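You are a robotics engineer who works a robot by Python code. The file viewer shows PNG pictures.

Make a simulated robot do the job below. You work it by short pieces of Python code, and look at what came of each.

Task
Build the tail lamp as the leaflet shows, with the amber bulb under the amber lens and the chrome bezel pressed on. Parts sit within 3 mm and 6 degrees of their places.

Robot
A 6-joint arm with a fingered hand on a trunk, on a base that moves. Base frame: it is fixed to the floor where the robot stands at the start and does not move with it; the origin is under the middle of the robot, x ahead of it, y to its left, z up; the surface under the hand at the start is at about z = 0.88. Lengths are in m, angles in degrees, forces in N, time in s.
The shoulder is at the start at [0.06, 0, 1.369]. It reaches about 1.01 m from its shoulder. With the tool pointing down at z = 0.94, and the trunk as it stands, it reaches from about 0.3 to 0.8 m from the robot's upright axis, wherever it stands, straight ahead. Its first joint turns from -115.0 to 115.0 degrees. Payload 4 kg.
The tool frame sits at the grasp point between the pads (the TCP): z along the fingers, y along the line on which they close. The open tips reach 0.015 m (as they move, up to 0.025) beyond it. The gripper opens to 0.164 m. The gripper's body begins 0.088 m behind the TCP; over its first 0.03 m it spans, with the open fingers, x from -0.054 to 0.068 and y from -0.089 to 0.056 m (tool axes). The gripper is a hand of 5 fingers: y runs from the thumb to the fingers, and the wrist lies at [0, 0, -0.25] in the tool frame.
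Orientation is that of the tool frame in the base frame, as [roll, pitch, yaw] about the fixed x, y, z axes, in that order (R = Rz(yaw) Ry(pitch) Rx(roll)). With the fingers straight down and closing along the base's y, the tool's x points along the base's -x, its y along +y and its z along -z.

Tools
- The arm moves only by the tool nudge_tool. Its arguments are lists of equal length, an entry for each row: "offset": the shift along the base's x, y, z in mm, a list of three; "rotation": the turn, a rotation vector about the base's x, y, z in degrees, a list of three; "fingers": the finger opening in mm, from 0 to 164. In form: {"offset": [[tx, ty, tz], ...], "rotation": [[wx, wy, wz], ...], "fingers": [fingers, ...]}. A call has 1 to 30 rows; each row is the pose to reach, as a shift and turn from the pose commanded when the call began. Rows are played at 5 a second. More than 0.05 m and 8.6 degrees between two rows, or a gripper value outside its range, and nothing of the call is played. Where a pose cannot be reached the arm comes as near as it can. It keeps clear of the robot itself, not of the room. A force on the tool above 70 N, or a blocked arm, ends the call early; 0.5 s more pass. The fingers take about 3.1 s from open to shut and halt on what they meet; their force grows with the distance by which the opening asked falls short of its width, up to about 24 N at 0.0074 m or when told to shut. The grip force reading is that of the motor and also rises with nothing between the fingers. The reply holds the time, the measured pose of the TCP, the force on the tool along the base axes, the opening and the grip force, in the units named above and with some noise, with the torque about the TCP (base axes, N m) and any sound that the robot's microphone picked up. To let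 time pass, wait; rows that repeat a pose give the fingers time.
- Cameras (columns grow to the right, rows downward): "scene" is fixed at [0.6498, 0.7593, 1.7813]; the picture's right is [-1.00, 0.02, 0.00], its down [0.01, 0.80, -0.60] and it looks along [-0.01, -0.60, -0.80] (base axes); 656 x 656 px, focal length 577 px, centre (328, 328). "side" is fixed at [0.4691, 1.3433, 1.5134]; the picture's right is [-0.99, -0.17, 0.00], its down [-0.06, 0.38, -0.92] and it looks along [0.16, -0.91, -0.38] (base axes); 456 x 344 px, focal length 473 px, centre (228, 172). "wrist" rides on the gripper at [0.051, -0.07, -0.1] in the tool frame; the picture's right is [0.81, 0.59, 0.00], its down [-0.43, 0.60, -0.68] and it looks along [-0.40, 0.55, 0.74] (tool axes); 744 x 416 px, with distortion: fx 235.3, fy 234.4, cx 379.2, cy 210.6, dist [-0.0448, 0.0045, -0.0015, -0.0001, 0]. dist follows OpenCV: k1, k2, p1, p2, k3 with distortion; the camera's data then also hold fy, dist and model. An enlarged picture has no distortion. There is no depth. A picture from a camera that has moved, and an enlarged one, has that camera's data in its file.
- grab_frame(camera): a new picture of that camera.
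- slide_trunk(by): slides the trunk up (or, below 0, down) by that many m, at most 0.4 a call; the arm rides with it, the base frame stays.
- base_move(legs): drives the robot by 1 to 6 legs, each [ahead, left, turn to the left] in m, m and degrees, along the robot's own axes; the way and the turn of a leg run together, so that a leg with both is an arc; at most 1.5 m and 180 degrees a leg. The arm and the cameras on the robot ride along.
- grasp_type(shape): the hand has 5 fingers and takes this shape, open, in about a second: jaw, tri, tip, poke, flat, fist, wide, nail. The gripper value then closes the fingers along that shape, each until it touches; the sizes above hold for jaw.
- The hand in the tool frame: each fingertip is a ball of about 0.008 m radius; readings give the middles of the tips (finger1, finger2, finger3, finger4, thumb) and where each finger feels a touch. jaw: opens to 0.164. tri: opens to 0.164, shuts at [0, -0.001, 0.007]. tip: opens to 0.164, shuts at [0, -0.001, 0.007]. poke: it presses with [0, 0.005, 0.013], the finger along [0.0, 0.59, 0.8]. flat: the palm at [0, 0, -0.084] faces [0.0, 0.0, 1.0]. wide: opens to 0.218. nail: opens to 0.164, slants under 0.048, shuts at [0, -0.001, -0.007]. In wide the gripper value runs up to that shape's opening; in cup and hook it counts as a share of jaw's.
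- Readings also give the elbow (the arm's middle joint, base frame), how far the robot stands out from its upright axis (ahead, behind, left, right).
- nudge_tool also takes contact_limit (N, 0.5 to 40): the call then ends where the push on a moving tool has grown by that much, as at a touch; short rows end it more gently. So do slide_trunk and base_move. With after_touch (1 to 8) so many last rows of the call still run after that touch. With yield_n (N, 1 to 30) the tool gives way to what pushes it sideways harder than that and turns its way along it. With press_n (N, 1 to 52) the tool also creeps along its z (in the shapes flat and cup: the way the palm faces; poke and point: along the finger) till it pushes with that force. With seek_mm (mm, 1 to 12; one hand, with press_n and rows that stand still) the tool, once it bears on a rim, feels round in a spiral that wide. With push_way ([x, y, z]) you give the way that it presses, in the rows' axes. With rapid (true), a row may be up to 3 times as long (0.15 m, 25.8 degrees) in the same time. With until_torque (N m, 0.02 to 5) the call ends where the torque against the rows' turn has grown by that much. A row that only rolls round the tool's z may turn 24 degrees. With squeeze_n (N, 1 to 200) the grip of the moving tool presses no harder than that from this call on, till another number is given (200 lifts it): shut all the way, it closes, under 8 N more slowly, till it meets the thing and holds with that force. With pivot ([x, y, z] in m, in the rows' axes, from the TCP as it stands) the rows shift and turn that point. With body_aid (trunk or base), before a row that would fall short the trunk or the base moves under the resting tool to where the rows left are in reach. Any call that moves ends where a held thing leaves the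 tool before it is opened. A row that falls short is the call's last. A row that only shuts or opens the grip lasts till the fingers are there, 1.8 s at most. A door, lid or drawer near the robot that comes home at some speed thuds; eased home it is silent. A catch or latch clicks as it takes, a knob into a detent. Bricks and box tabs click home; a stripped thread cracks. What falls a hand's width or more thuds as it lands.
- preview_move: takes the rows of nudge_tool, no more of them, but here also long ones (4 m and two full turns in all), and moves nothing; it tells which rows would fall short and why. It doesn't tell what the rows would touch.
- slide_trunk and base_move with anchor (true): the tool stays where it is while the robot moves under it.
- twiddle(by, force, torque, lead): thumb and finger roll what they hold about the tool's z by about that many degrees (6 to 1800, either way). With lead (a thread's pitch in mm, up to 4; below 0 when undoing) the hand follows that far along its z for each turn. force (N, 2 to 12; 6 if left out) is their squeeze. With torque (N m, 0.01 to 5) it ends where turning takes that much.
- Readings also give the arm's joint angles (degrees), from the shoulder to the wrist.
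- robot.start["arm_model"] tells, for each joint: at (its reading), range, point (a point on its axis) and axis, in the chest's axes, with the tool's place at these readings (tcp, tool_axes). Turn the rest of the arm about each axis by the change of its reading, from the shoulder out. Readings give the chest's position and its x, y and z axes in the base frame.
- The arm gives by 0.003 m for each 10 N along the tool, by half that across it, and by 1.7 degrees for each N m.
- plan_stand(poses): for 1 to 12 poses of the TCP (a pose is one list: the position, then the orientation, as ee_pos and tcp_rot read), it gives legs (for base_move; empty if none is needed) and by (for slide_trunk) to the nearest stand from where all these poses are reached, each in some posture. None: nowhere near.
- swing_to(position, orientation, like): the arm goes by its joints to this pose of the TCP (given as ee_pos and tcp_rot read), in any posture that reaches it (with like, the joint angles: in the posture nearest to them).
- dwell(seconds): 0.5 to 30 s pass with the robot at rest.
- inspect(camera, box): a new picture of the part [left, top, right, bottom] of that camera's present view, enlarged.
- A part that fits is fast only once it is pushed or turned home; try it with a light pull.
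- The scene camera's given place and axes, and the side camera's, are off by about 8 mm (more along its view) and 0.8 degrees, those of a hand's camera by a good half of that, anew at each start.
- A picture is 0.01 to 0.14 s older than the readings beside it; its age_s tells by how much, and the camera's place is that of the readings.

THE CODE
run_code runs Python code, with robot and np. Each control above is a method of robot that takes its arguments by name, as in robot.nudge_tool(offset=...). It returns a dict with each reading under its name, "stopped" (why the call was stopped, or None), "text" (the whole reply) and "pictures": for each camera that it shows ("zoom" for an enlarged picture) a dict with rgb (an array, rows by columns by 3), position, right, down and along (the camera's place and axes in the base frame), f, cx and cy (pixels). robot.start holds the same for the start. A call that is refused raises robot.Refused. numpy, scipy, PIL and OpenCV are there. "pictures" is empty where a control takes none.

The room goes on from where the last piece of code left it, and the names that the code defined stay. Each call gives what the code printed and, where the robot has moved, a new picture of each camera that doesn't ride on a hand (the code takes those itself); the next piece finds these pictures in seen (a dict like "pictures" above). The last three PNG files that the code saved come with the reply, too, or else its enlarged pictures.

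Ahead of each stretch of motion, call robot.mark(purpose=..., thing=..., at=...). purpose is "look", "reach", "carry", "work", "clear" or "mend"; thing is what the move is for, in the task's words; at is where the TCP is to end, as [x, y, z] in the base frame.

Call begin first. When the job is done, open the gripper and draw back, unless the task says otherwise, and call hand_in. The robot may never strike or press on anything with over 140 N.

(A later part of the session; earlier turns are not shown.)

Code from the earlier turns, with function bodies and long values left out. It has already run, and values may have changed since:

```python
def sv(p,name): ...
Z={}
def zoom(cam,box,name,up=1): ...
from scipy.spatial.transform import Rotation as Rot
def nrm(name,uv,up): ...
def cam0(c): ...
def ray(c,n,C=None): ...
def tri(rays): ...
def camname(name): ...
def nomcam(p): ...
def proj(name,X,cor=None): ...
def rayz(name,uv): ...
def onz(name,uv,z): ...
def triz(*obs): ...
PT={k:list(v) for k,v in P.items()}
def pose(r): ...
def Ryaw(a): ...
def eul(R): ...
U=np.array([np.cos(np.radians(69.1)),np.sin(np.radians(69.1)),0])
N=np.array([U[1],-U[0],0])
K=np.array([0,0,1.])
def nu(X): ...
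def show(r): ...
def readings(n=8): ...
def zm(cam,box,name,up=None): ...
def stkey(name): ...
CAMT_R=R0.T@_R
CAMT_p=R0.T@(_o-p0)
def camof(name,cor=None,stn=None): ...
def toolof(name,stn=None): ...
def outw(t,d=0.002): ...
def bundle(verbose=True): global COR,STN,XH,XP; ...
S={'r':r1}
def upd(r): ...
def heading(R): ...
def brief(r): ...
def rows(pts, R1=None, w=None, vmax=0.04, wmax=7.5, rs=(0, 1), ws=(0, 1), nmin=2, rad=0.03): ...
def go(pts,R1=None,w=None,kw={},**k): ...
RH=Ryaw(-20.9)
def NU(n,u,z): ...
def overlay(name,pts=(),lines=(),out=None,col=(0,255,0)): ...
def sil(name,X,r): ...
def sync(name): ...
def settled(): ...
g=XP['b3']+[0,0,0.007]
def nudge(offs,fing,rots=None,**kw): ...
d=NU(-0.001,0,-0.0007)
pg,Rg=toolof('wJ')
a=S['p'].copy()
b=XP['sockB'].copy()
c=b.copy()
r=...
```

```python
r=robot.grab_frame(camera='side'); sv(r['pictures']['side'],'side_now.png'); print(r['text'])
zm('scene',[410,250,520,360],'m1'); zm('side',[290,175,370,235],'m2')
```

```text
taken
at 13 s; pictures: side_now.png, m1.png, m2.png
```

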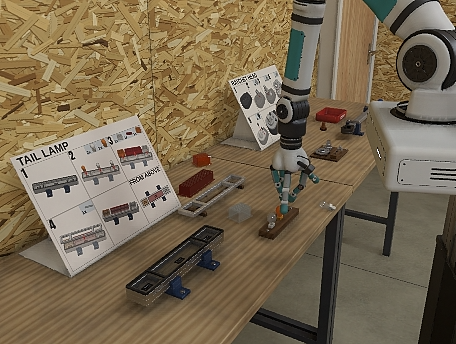

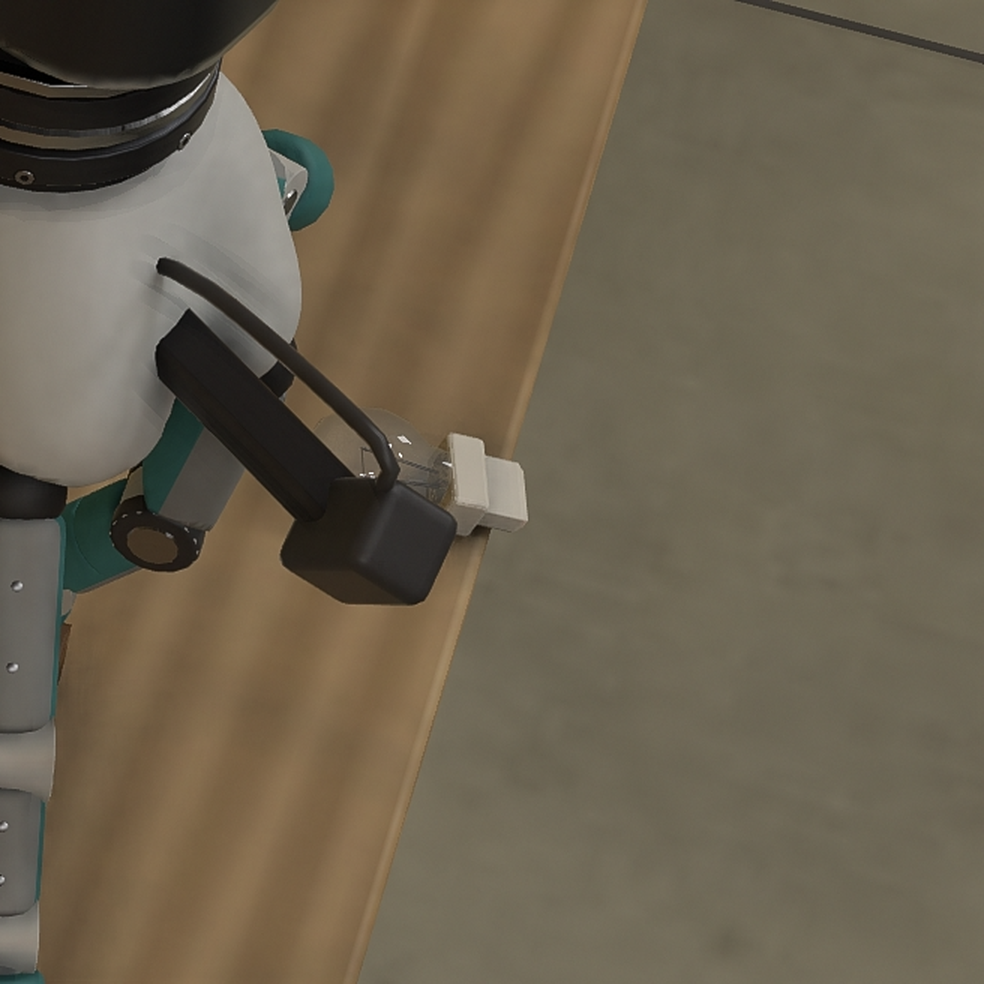

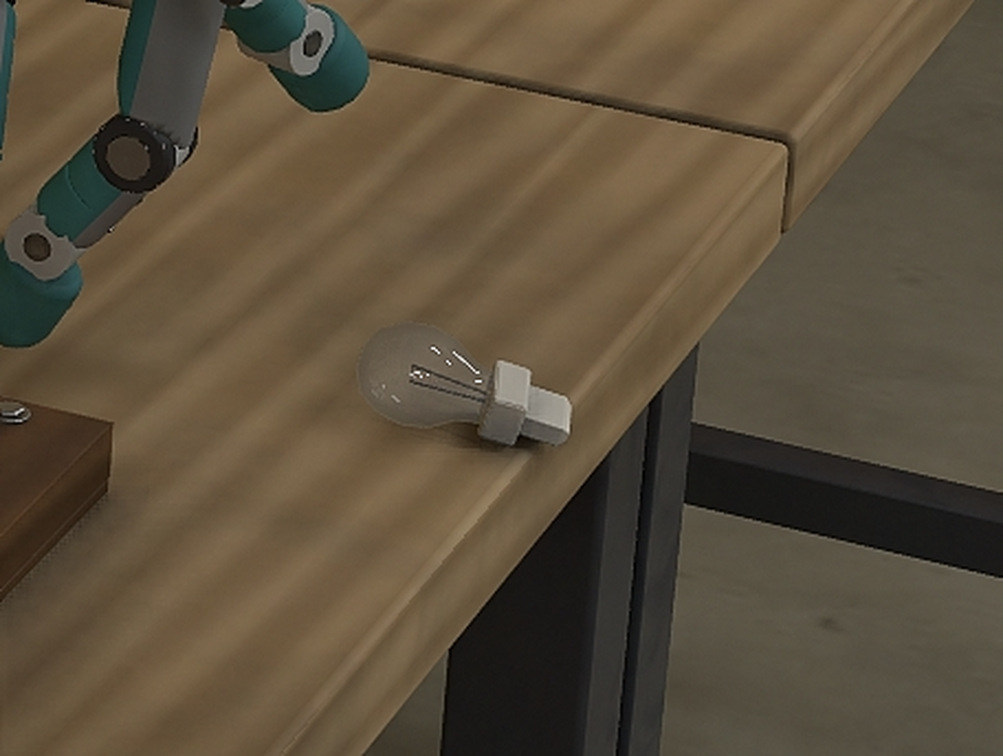

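```python
print('fallen glass',triz(('m1',(375,465)),('m2',(410,374))), nu(onz('m2',(410,374),0.8783+0.0124)))
sync('wK')
RB=Ryaw(-38.9)
robot.mark(purpose='reach',thing='clear bulb',at=(XP['b1']+[0,0,0.007]).tolist())
a=S['p']+[0,0,0.05]; b=XP['b1'].copy(); b[2]=0.995
r=go([a,b],RB,10,vmax=0.035)
r=robot.grasp_type(shape='jaw'); S['w']=164; brief(r)
b[2]=0.965
r=go([b],RB,36,nmin=12)
settled()
zm('wrist',[280,90,480,260],'wL'); zm('side',[235,160,335,235],'s5')
```

```text
fallen glass (array([0.4054, 0.0578, 0.892 ]), [np.float64(1.69), np.float64(1.69)]) [0.3599 0.1982 0.8907]
t: 15.7 | ee_pos: [0.5445, 0.2224, 0.9958] | tcp_rot: [179.6, 0.1, 51.0] | wrist_force: [-0.8, 0.2, 0.2] | ft_torque: [-0.01, 0.0, -0.03] | width: 0.0088 | grasp_force: 0.1 | fingertips: [[0.1133, -0.0369, -0.0116], [0.0081, 0.0109, 0.0068], [-0.0081, 0.0102, 0.0073], [-0.1115, -0.0378, -0.0105], [-0.0001, -0.0126, 0.0065]]
   nu [0.4293 0.402  0.9958] head -39.00 tilt [ 0.25 -0.33] F nu [-0.8 -0.1  0.2]
   rows 6 err mm [-0.1 -0.3  0.8]
t: 16.6 | ee_pos: [0.5445, 0.2224, 0.9957] | tcp_rot: [179.6, 0.1, 51.0] | wrist_force: [-0.3, 0.2, -0.1] | ft_torque: [0.03, -0.01, 0.01] | width: 0.1591 | grasp_force: 0.1 | fingertips: [[0.086, -0.0277, 0.0056], [0.0521, 0.0721, 0.0073], [-0.0519, 0.0705, 0.0078], [-0.0861, -0.0281, 0.0058], [0.0004, -0.089, 0.0081]]
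   nu [0.4293 0.402  0.9957] head -39.00 tilt [ 0.25 -0.33] F nu [-0.4  0.1 -0.1]
t: 20.8 | ee_pos: [0.5444, 0.2224, 0.9674] | tcp_rot: [179.6, 0.1, 51.0] | wrist_force: [-0.7, 0.2, 0.6] | ft_torque: [0.01, -0.01, 0.01] | width: 0.0354 | grasp_force: 0.0 | fingertips: [[0.0229, -0.0078, 0.0056], [0.0137, 0.0195, 0.0063], [-0.0144, 0.0195, 0.0054], [-0.0231, -0.0083, 0.0055], [-0.0001, -0.0265, 0.0072]]
   nu [0.4292 0.402  0.9674] head -39.00 tilt [ 0.25 -0.33] F nu [-0.7 -0.1  0.6]
   rows 12 err mm [-0.2 -0.3  2.4]
   settled nu [0.43   0.4027 0.9655] head -38.90 tilt [ 0.27 -0.29]
at 21 s; pictures: scene, side, wL.png, s5.png
```

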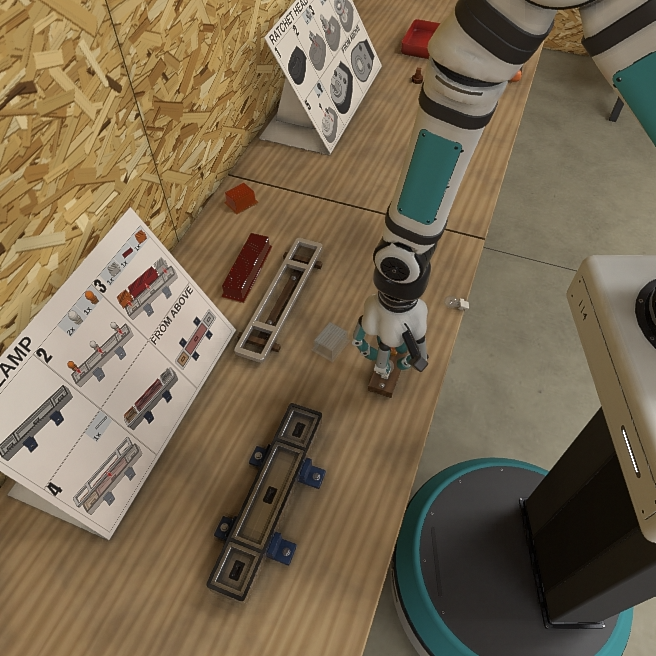

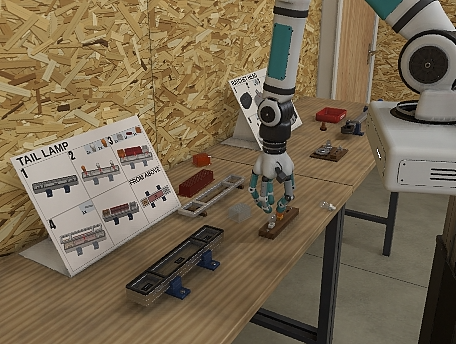

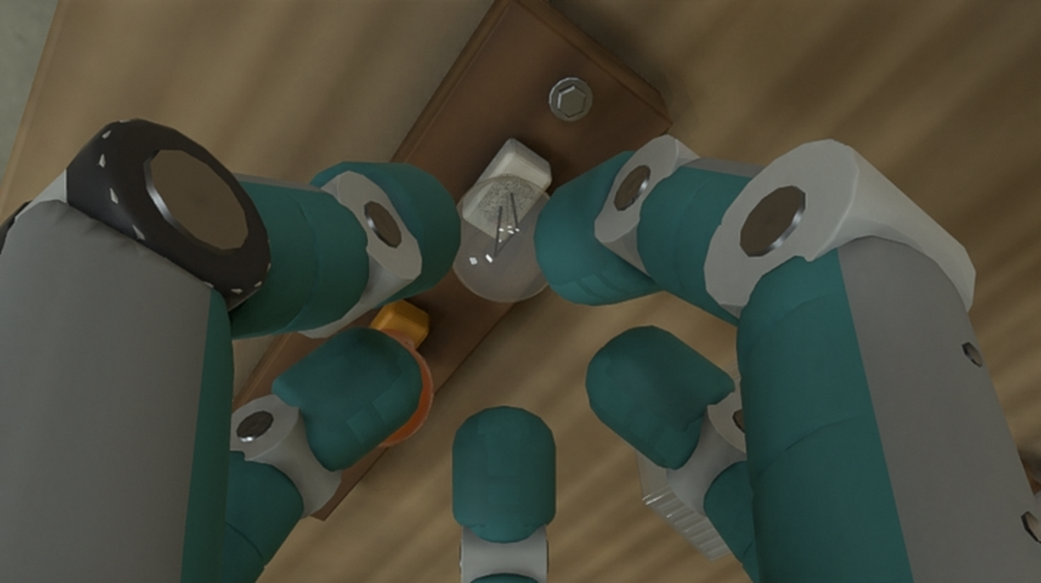

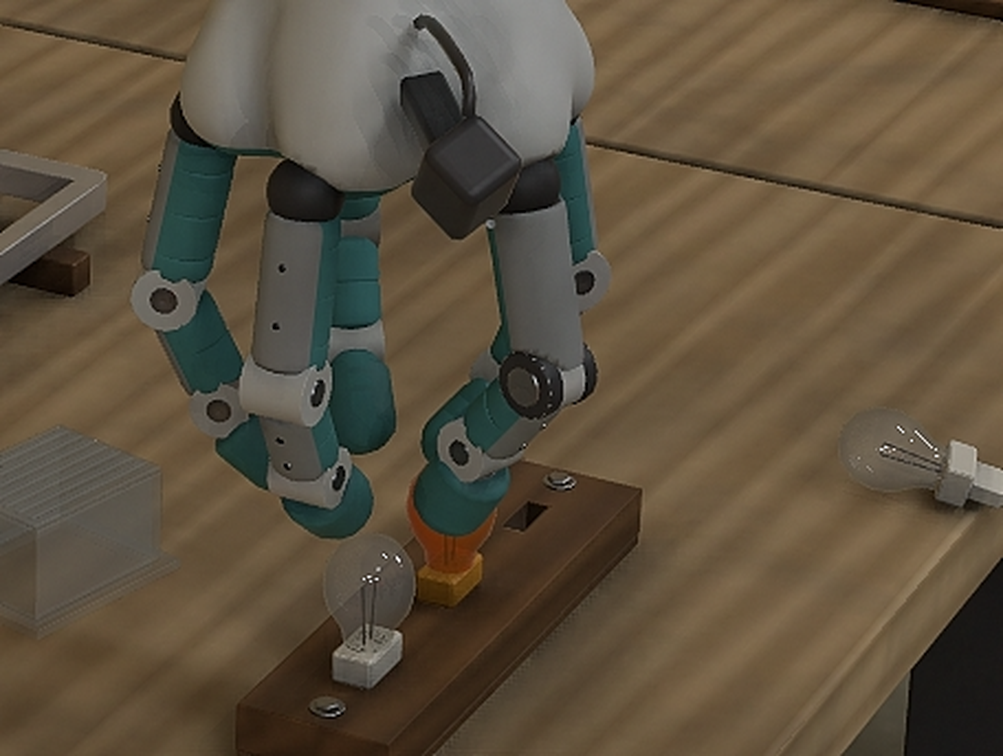

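```python
sync('wL')
g=XP['b1'].copy(); g[2]=0.9295
r=go([g],RB,36,vmax=0.015,kw=dict(contact_limit=4))
settled()
zm('wrist',[320,150,450,260],'wM')
if not r['stopped']:
    r=nudge([[0,0,0]]*3,[0,0,0],squeeze_n=5)
    settled()
    zm('wrist',[320,150,450,260],'wN'); zm('side',[245,180,315,240],'s6')
```

```text
t: 22.8 | ee_pos: [0.5434, 0.2225, 0.931] | tcp_rot: [-179.8, 0.1, 51.0] | wrist_force: [-0.5, 0.9, -0.3] | ft_torque: [-0.04, 0.01, 0.0] | width: 0.0353 | grasp_force: 0.0 | fingertips: [[0.0252, -0.0077, 0.0065], [0.0152, 0.0204, 0.006], [-0.0152, 0.0201, 0.0065], [-0.0242, -0.0082, 0.0058], [-0.0001, -0.0265, 0.0072]]
   nu [0.4283 0.4017 0.931 ] head -39.00 tilt [-0.22  0.05] F nu [-0.8  0.7 -0.3]
   rows 4 err mm [-1.2 -0.2  1.5]
   settled nu [0.4276 0.4015 0.9298] head -39.05 tilt [-0.27  0.14]
t: 24.1 | ee_pos: [0.5437, 0.2226, 0.931] | tcp_rot: [-179.8, 0.1, 51.1] | wrist_force: [0.7, 0.2, -0.3] | mean force: [0.0, 0.18, 0.41] | ft_torque: [-0.05, 0.03, 0.0] | width: 0.0198 | grasp_force: 5.0 | fingertips: [[0.0183, -0.0061, 0.0061], [0.0108, 0.0149, 0.0078], [-0.0111, 0.0151, 0.0069], [-0.0159, -0.0048, 0.0061], [-0.0002, -0.017, 0.0076]] | touch: [[0.013, -0.0029, 0.0061], [0.0079, 0.0101, 0.0063], [-0.0081, 0.0105, 0.0065], [-0.0103, -0.0031, 0.0058], [0.0001, -0.012, 0.0066]]
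   nu [0.4285 0.4019 0.931 ] head -38.90 tilt [-0.22  0.05] F nu [ 0.6  0.4 -0.3]
   settled nu [0.4278 0.4017 0.9298] head -39.02 tilt [-0.24  0.11]
at 24 s; pictures: scene, side, wM.png, wN.png, s6.png
```

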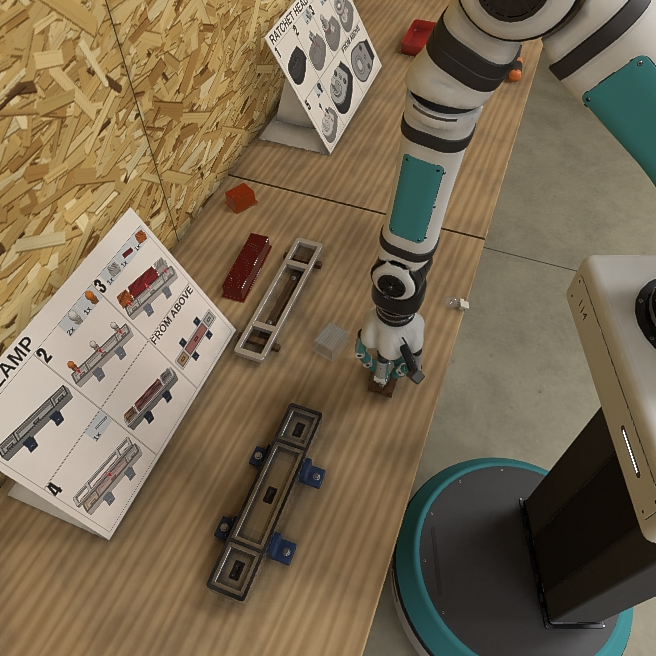

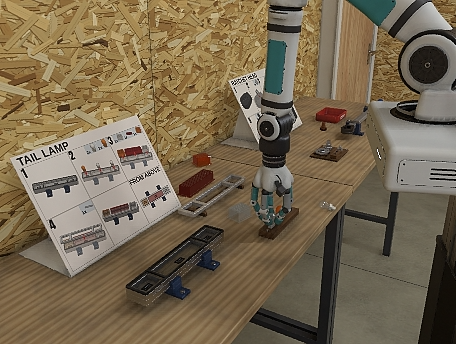

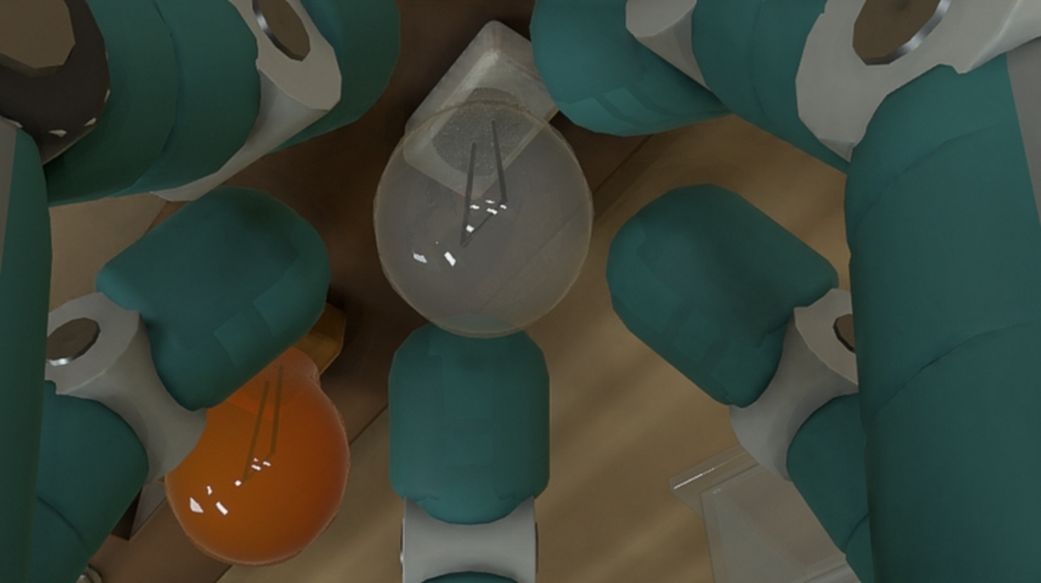

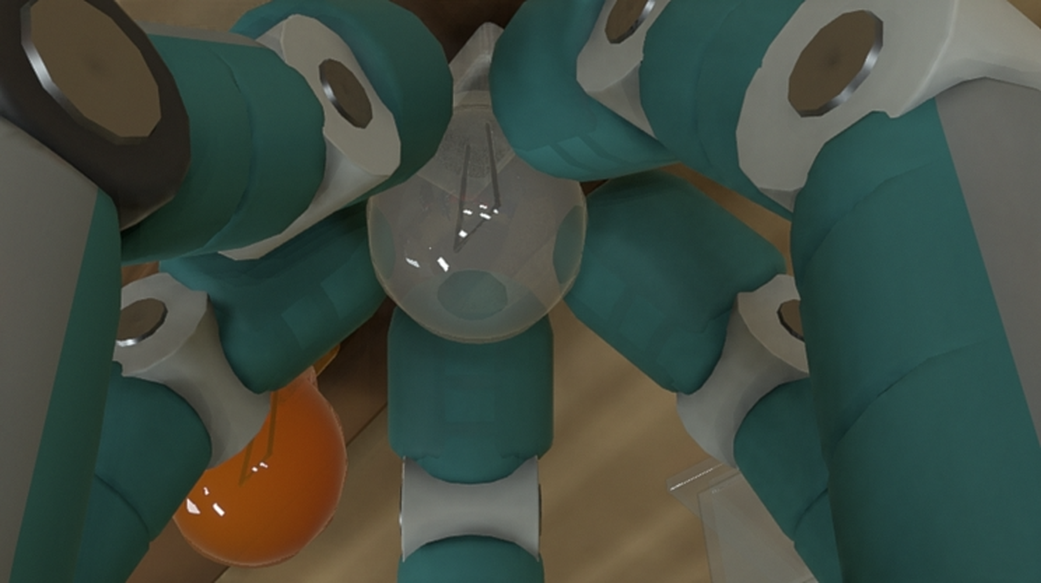

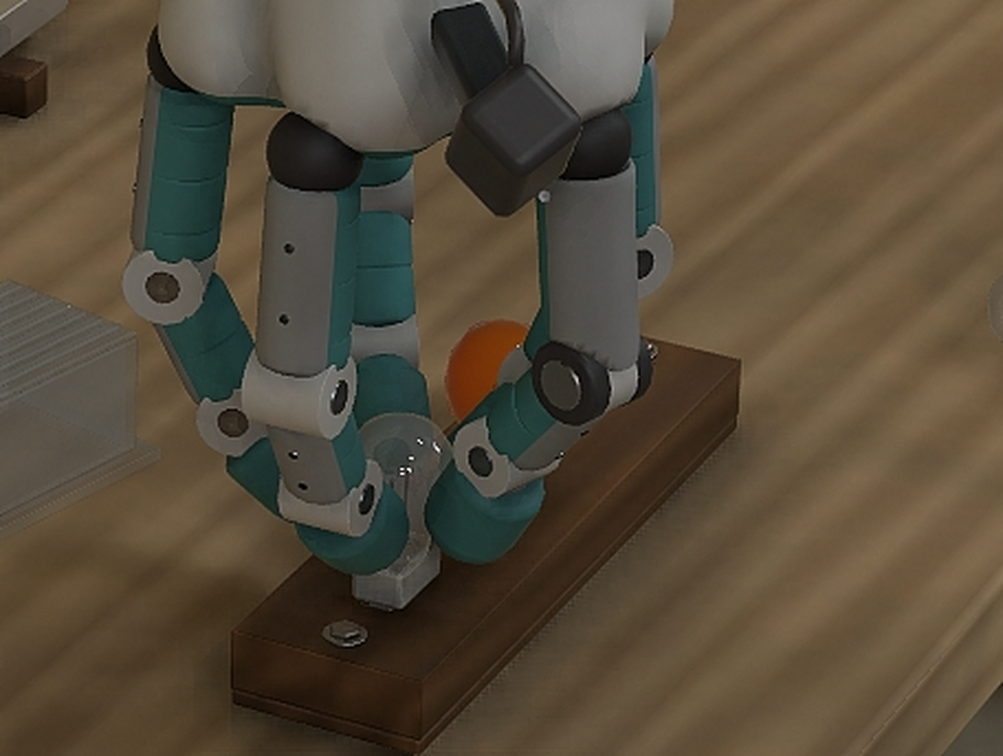

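```python
robot.mark(purpose='carry',thing='clear bulb',at=(XP['sockS']+[0,0,0.034]).tolist())
r=nudge([[0,0,0.003],[0,0,0.006]],0)
settled()
zm('wrist',[320,150,450,260],'wO'); zm('side',[245,180,315,240],'s7')
```

```text
t: 24.8 | ee_pos: [0.5439, 0.2219, 0.9362] | tcp_rot: [-179.9, 0.1, 51.1] | wrist_force: [0.4, -0.2, 0.2] | ft_torque: [-0.01, 0.0, 0.01] | width: 0.0198 | grasp_force: 4.8 | fingertips: [[0.0183, -0.0061, 0.0061], [0.0108, 0.0149, 0.0078], [-0.0111, 0.0151, 0.0069], [-0.0159, -0.0048, 0.0061], [-0.0001, -0.0171, 0.0059]] | touch: [[0.0126, -0.0028, 0.0067], [0.0088, 0.0098, 0.0055], [-0.0077, 0.0102, 0.0066], [-0.0114, -0.0033, 0.0061], [0.0005, -0.0112, 0.0064]]
   nu [0.429  0.4013 0.9362] head -38.90 tilt [-0.14 -0.02] F nu [ 0.4 -0.   0.2]
   settled nu [0.4268 0.4009 0.9348] head -38.99 tilt [-0.14  0.02]
at 25 s; pictures: scene, side, wO.png, s7.png
```

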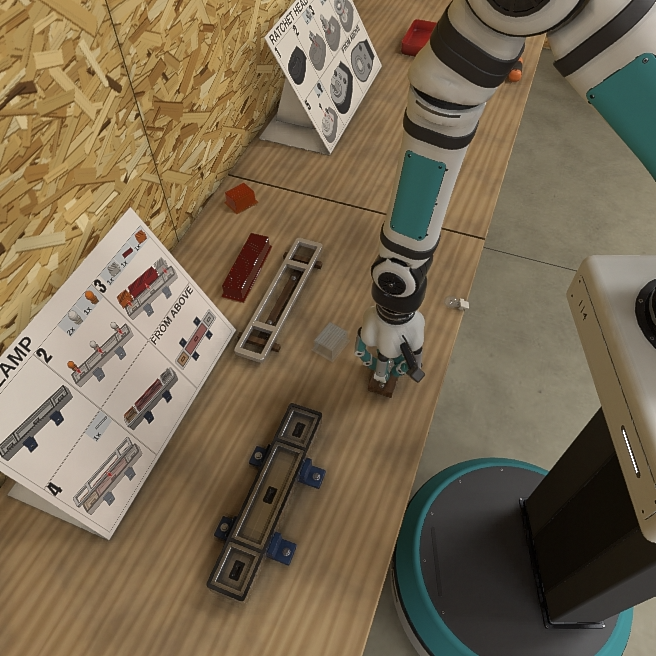

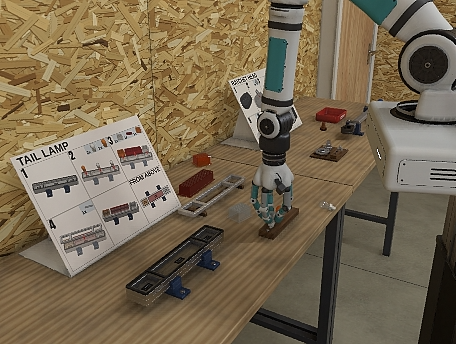

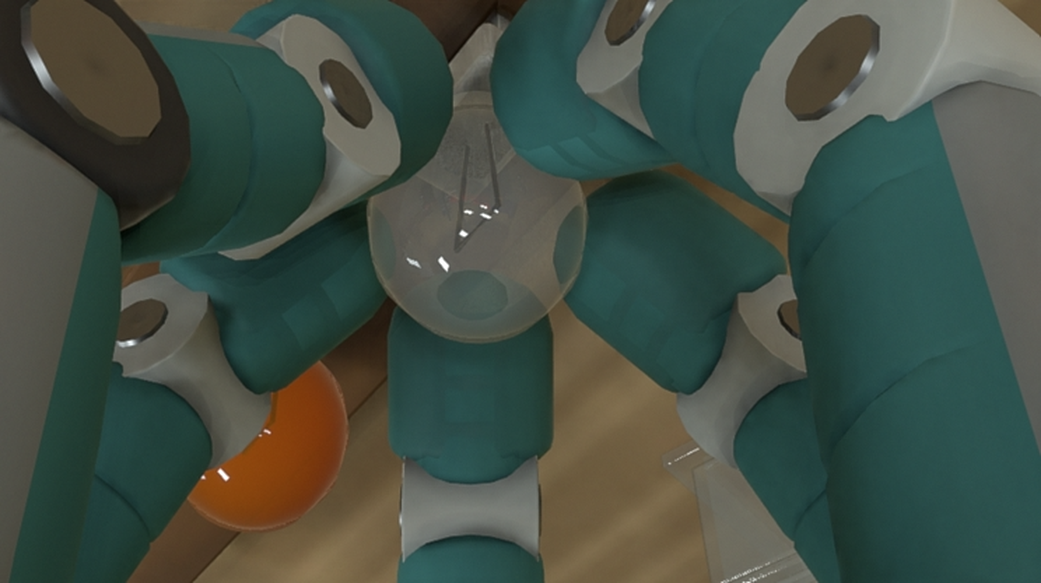

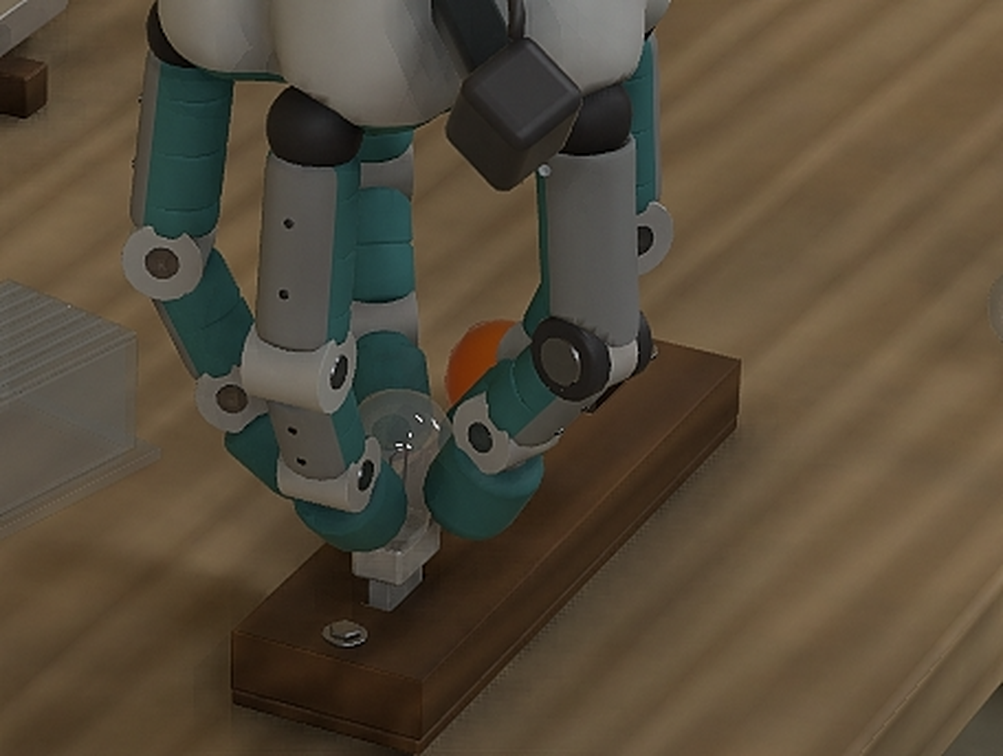

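```python
robot.mark(purpose='carry',thing='clear bulb',at=(XP['sockB']+[0,0,0.034]).tolist())
sync('wO')
Rc=S['R'].copy()
a=S['p'].copy(); a[2]=0.998; b=XP['sockB'].copy(); b[2]=0.998; c=b.copy(); c[2]=0.970
r=go([a,b,c],RB,0,vmax=0.022,rad=0.022)
settled()
zm('wrist',[320,120,450,260],'wP'); zm('side',[175,200,245,255],'s8'); zm('scene',[250,370,360,480],'c8')
```

```text
t: 28.3 | ee_pos: [0.6982, 0.3392, 0.9716] | tcp_rot: [-179.8, 0.2, 51.1] | wrist_force: [-0.3, 0.4, 0.1] | ft_torque: [0.04, 0.0, 0.04] | width: 0.0202 | grasp_force: 4.9 | fingertips: [[0.0183, -0.0061, 0.0061], [0.0108, 0.0149, 0.0078], [-0.0095, 0.0152, 0.0065], [-0.0159, -0.0048, 0.0061], [-0.0001, -0.0171, 0.0059]] | touch: [[0.0131, -0.0029, 0.0054], [0.0082, 0.0097, 0.0064], [-0.007, 0.0103, 0.0053], [-0.011, -0.0025, 0.0057], [0.0003, -0.0118, 0.0053]]
   nu [0.5313 0.566  0.9716] head -38.90 tilt [-0.28 -0.03] F nu [-0.4  0.3  0.1]
   rows 16 err mm [2.  0.6 1.6]
   settled nu [0.5311 0.565  0.9698] head -38.99 tilt [-0.27 -0.02]
at 28 s; pictures: scene, side, wP.png, s8.png, c8.png
```

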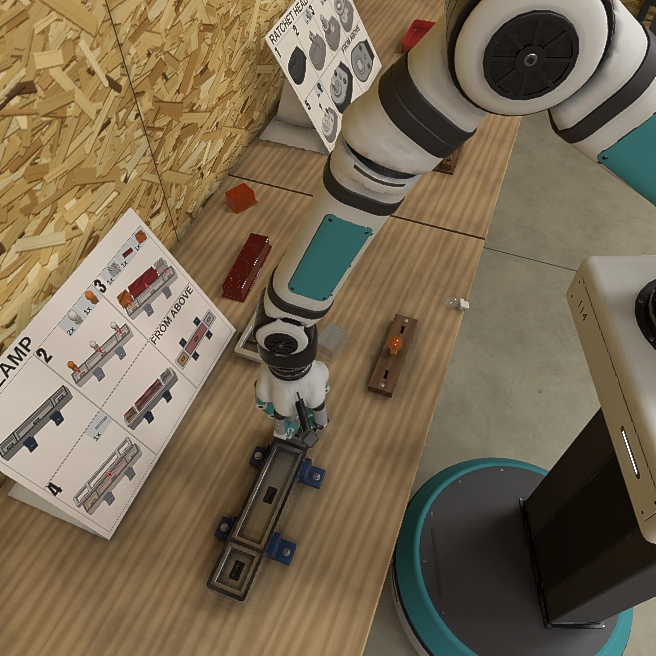

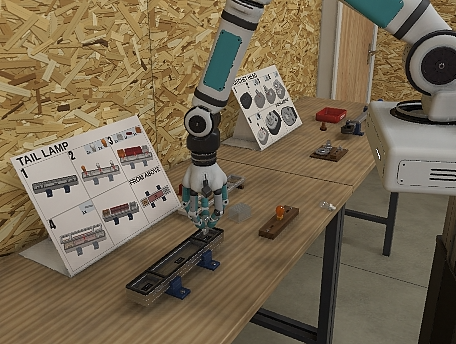

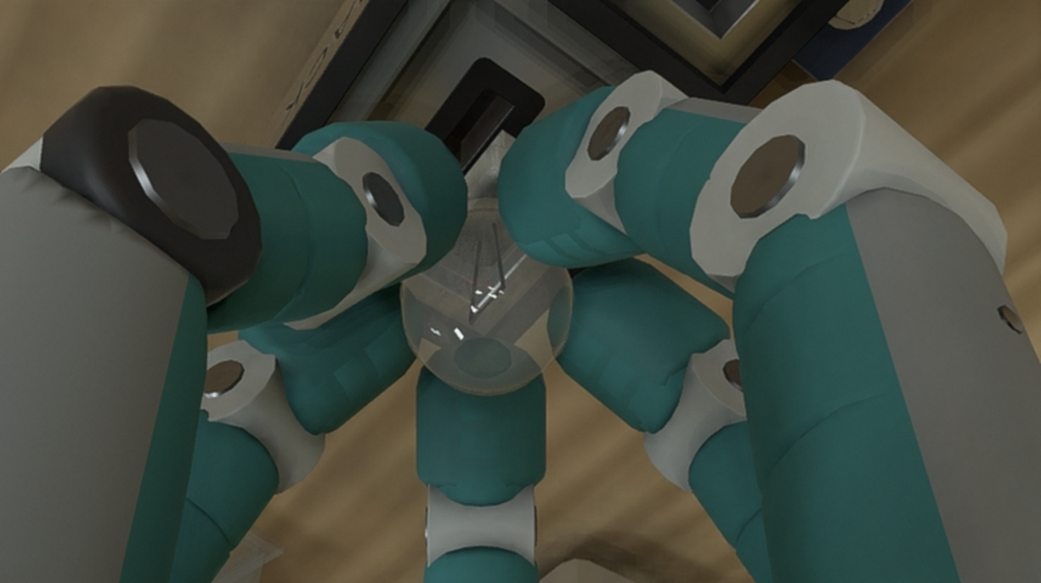

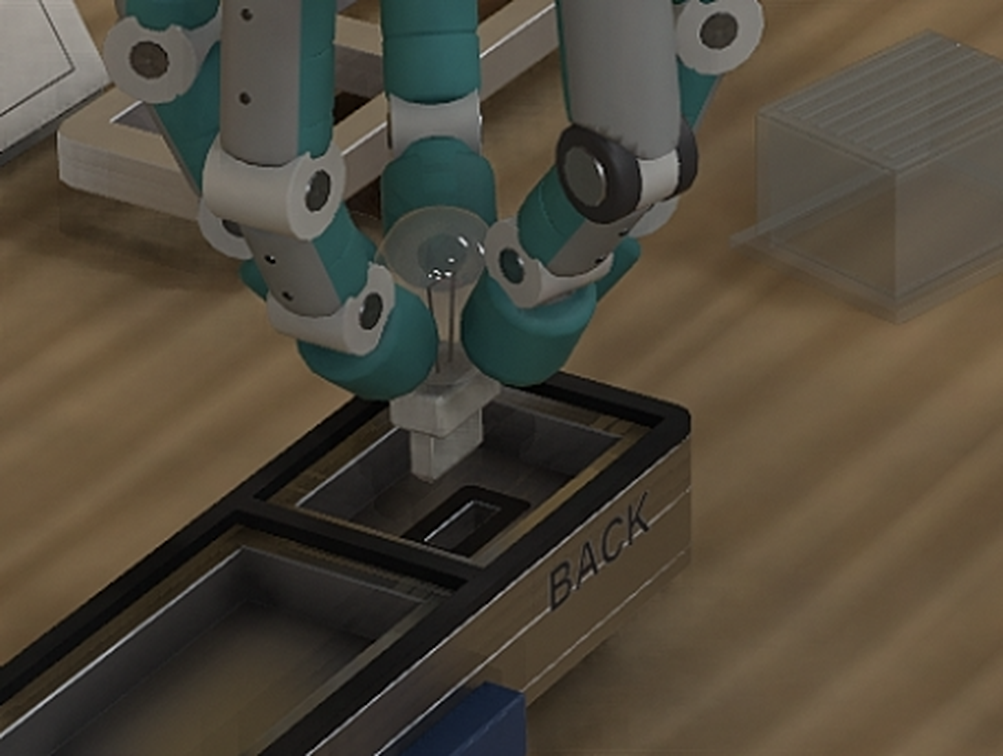

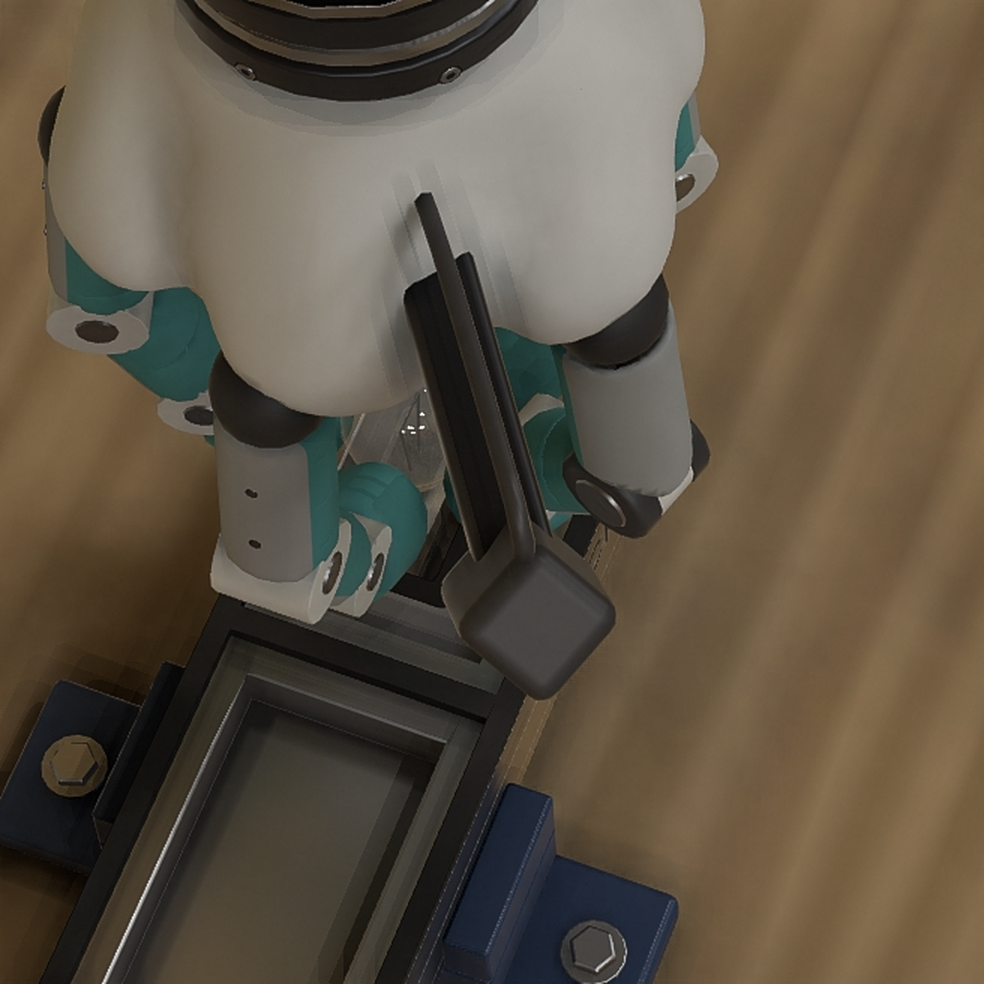

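```python
zs=0.914
for n,uv in [('s8',(421,541)),('s8',(472,499)),('s8',(501,509)),('s8',(449,551)),('wP',(491,88)),('wP',(515,105))]:
    print(n,uv,(nu(onz(n,uv,zs))-nu(XP['sockB']))*1000)
def box(c,ax,ay,az,h):
    L=[]
    sg=[(-1,-1),(1,-1),(1,1),(-1,1),(-1,-1)]
    for s in (-1,1): L.append([c+a*h[0]*ax+b*h[1]*ay+s*h[2]*az for a,b in sg])
    for a,b in sg[:4]: L.append([c+a*h[0]*ax+b*h[1]*ay+s*h[2]*az for s in (-1,1)])
    return L
BD=dict(c=0.027,blk=(0.010,0.006,0.004),wed=(0.0075,0.003,0.005))
def bulblines(name,C,Rb):  # C glass centre, Rb columns long, thin, up
    ax,ay,az=Rb.T; o=C-az*BD['c']
    return box(o+az*BD['blk'][2],ax,ay,az,BD['blk'])+box(o-az*BD['wed'][2],ax,ay,az,BD['wed'])+[sil(name,C,0.0124)]
RB0=np.array([U,-N,K]).T
pg,Rg=toolof('wN'); cb=Rg.T@(XP['b1']-pg); print('bulb in tool at grasp',cb)
pt,Rt=toolof('wP')
print('glass tri',[ (Rt.T@(x[0]-pt),x[1]) for x in [triz(('wP',(487,310)),('s8',(443,266)))]])
o,d=rayz('wP',(487,310)); o=Rt.T@(o-pt); d=Rt.T@d
for z in (0.005,0.006,0.007): print(z,o+d*(z-o[2])/d[2])
C=pt+Rt@np.array([0.0005,0.0005,0.006])
def rect(c,a,b): return [c+i*a*U+j*b*N for i,j in [(-1,-1),(1,-1),(1,1),(-1,1),(-1,-1)]]
zm('side',[187,213,227,243],'s8b')
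for nm in ['s8b','wP']: overlay(nm,[],bulblines(nm,C,RB0)+[rect(XP['sockB'],0.008,0.0035)],out=nm+'_o')
```

```text
s8 (421, 541) [2.9311 8.7506 0.0239]
s8 (472, 499) [ 3.0502 -8.4155  0.0239]
s8 (501, 509) [-3.4753 -8.0094  0.0239]
s8 (449, 551) [-3.3627  9.1927  0.0239]
wP (491, 88) [-2.4846  8.1471  0.0239]
wP (515, 105) [2.8288 8.0454 0.0239]
bulb in tool at grasp [0.0011 0.0013 0.0066]
glass tri [(array([ 0.0017, -0.0011,  0.0024]), [np.float64(0.15), np.float64(0.15)])]
0.005 [0.0006 0.0007 0.005 ]
0.006 [0.0001 0.0013 0.006 ]
0.007 [-0.0004  0.002   0.007 ]
at 28 s; pictures: s8b.png, s8b_o.png, wP_o.png
```

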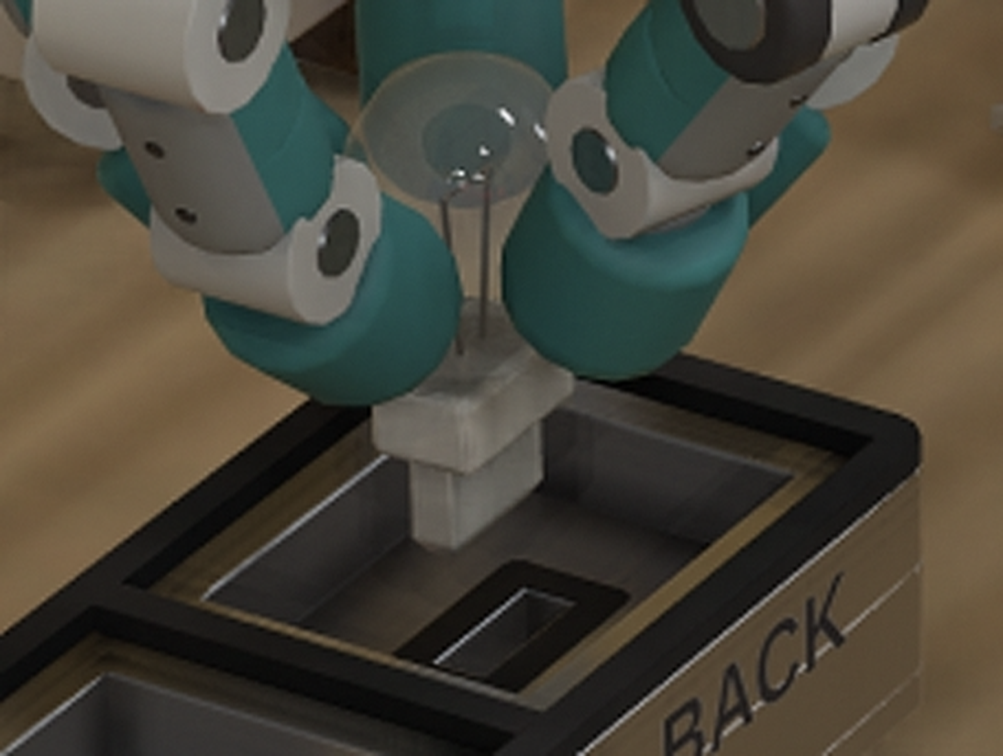

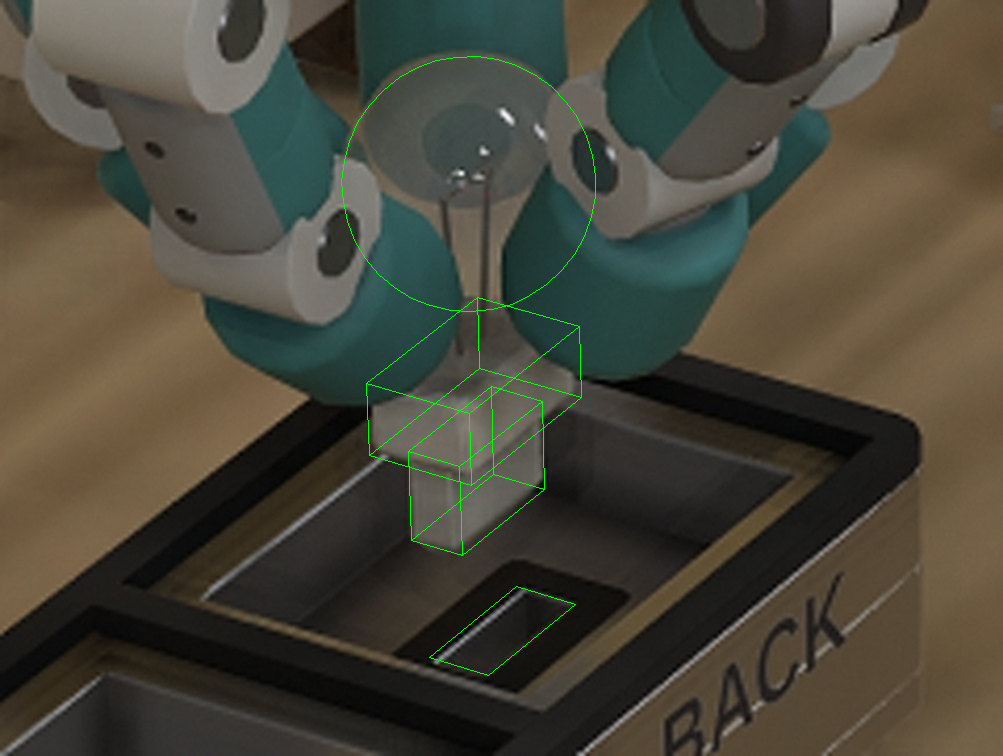

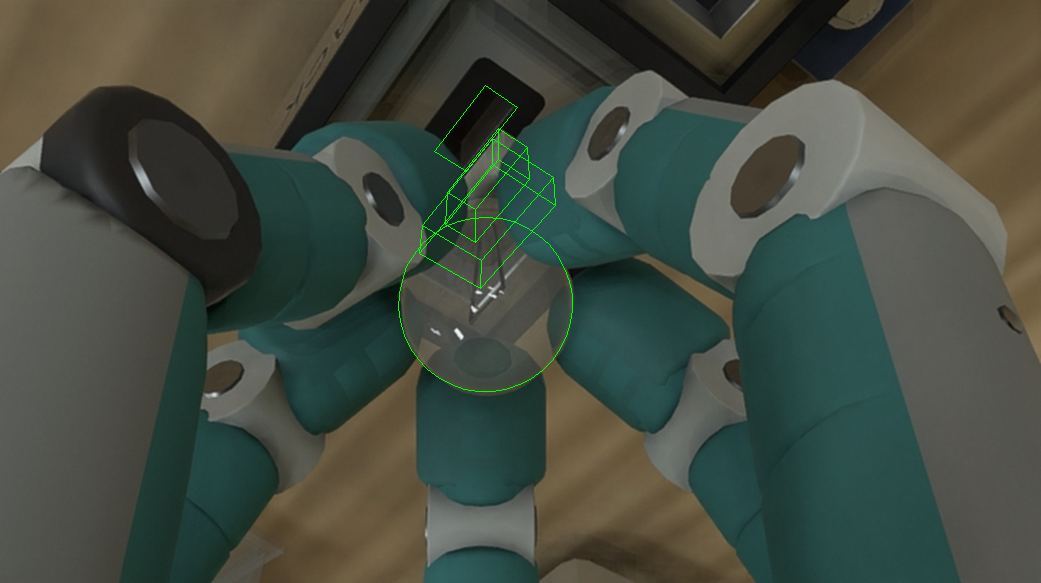

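```python
BD['blk']=(0.0098,0.0056,0.0033); BD['wed']=(0.0075,0.0026,0.005)
CB=np.array([0.0005,0.0007,0.0056])
def wedge(name):
    pt,Rt=toolof(name); return pt+Rt@(CB+[0,0,0.037])
e=XP['sockB']+[0,0.0002,0.0018]-wedge('wP'); print(nu(e))
r=nudge([e*[0.7,0.7,0.45],e],0,contact_limit=2)
settled()
zm('wrist',[335,130,435,230],'wQ'); zm('side',[187,215,227,245],'s9')
print('wedge-slot',nu(wedge('wQ')-XP['sockB'])*1000)
pt,Rt=toolof('wQ'); overlay('s9',[],bulblines('s9',pt+Rt@CB,RB0)[:12]+[rect(XP['sockB'],0.008,0.003)],out='s9_o')
```

```text
[-0.0022 -0.0003 -0.0114]
t: 29.2 | ee_pos: [0.6954, 0.3398, 0.9587] | tcp_rot: [-179.8, 0.2, 51.1] | wrist_force: [-0.2, 0.4, 0.5] | ft_torque: [0.02, -0.01, -0.02] | width: 0.0202 | grasp_force: 5.0 | fingertips: [[0.0183, -0.0061, 0.0061], [0.0108, 0.0149, 0.0078], [-0.0095, 0.0152, 0.0065], [-0.0159, -0.0048, 0.0061], [-0.0001, -0.0171, 0.0059]] | touch: [[0.0124, -0.0022, 0.0048], [0.0078, 0.0101, 0.0063], [-0.007, 0.01, 0.0048], [-0.0114, -0.0028, 0.0053], [0.0002, -0.0121, 0.0045]]
   nu [0.5284 0.5655 0.9587] head -38.90 tilt [-0.28 -0.03] F nu [-0.3  0.3  0.5]
   settled nu [0.5281 0.5649 0.9574] head -38.96 tilt [-0.3   0.15]
wedge-slot [-0.9918  0.4993  0.8696]
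at 29 s; pictures: scene, side, wQ.png, s9.png, s9_o.png
```

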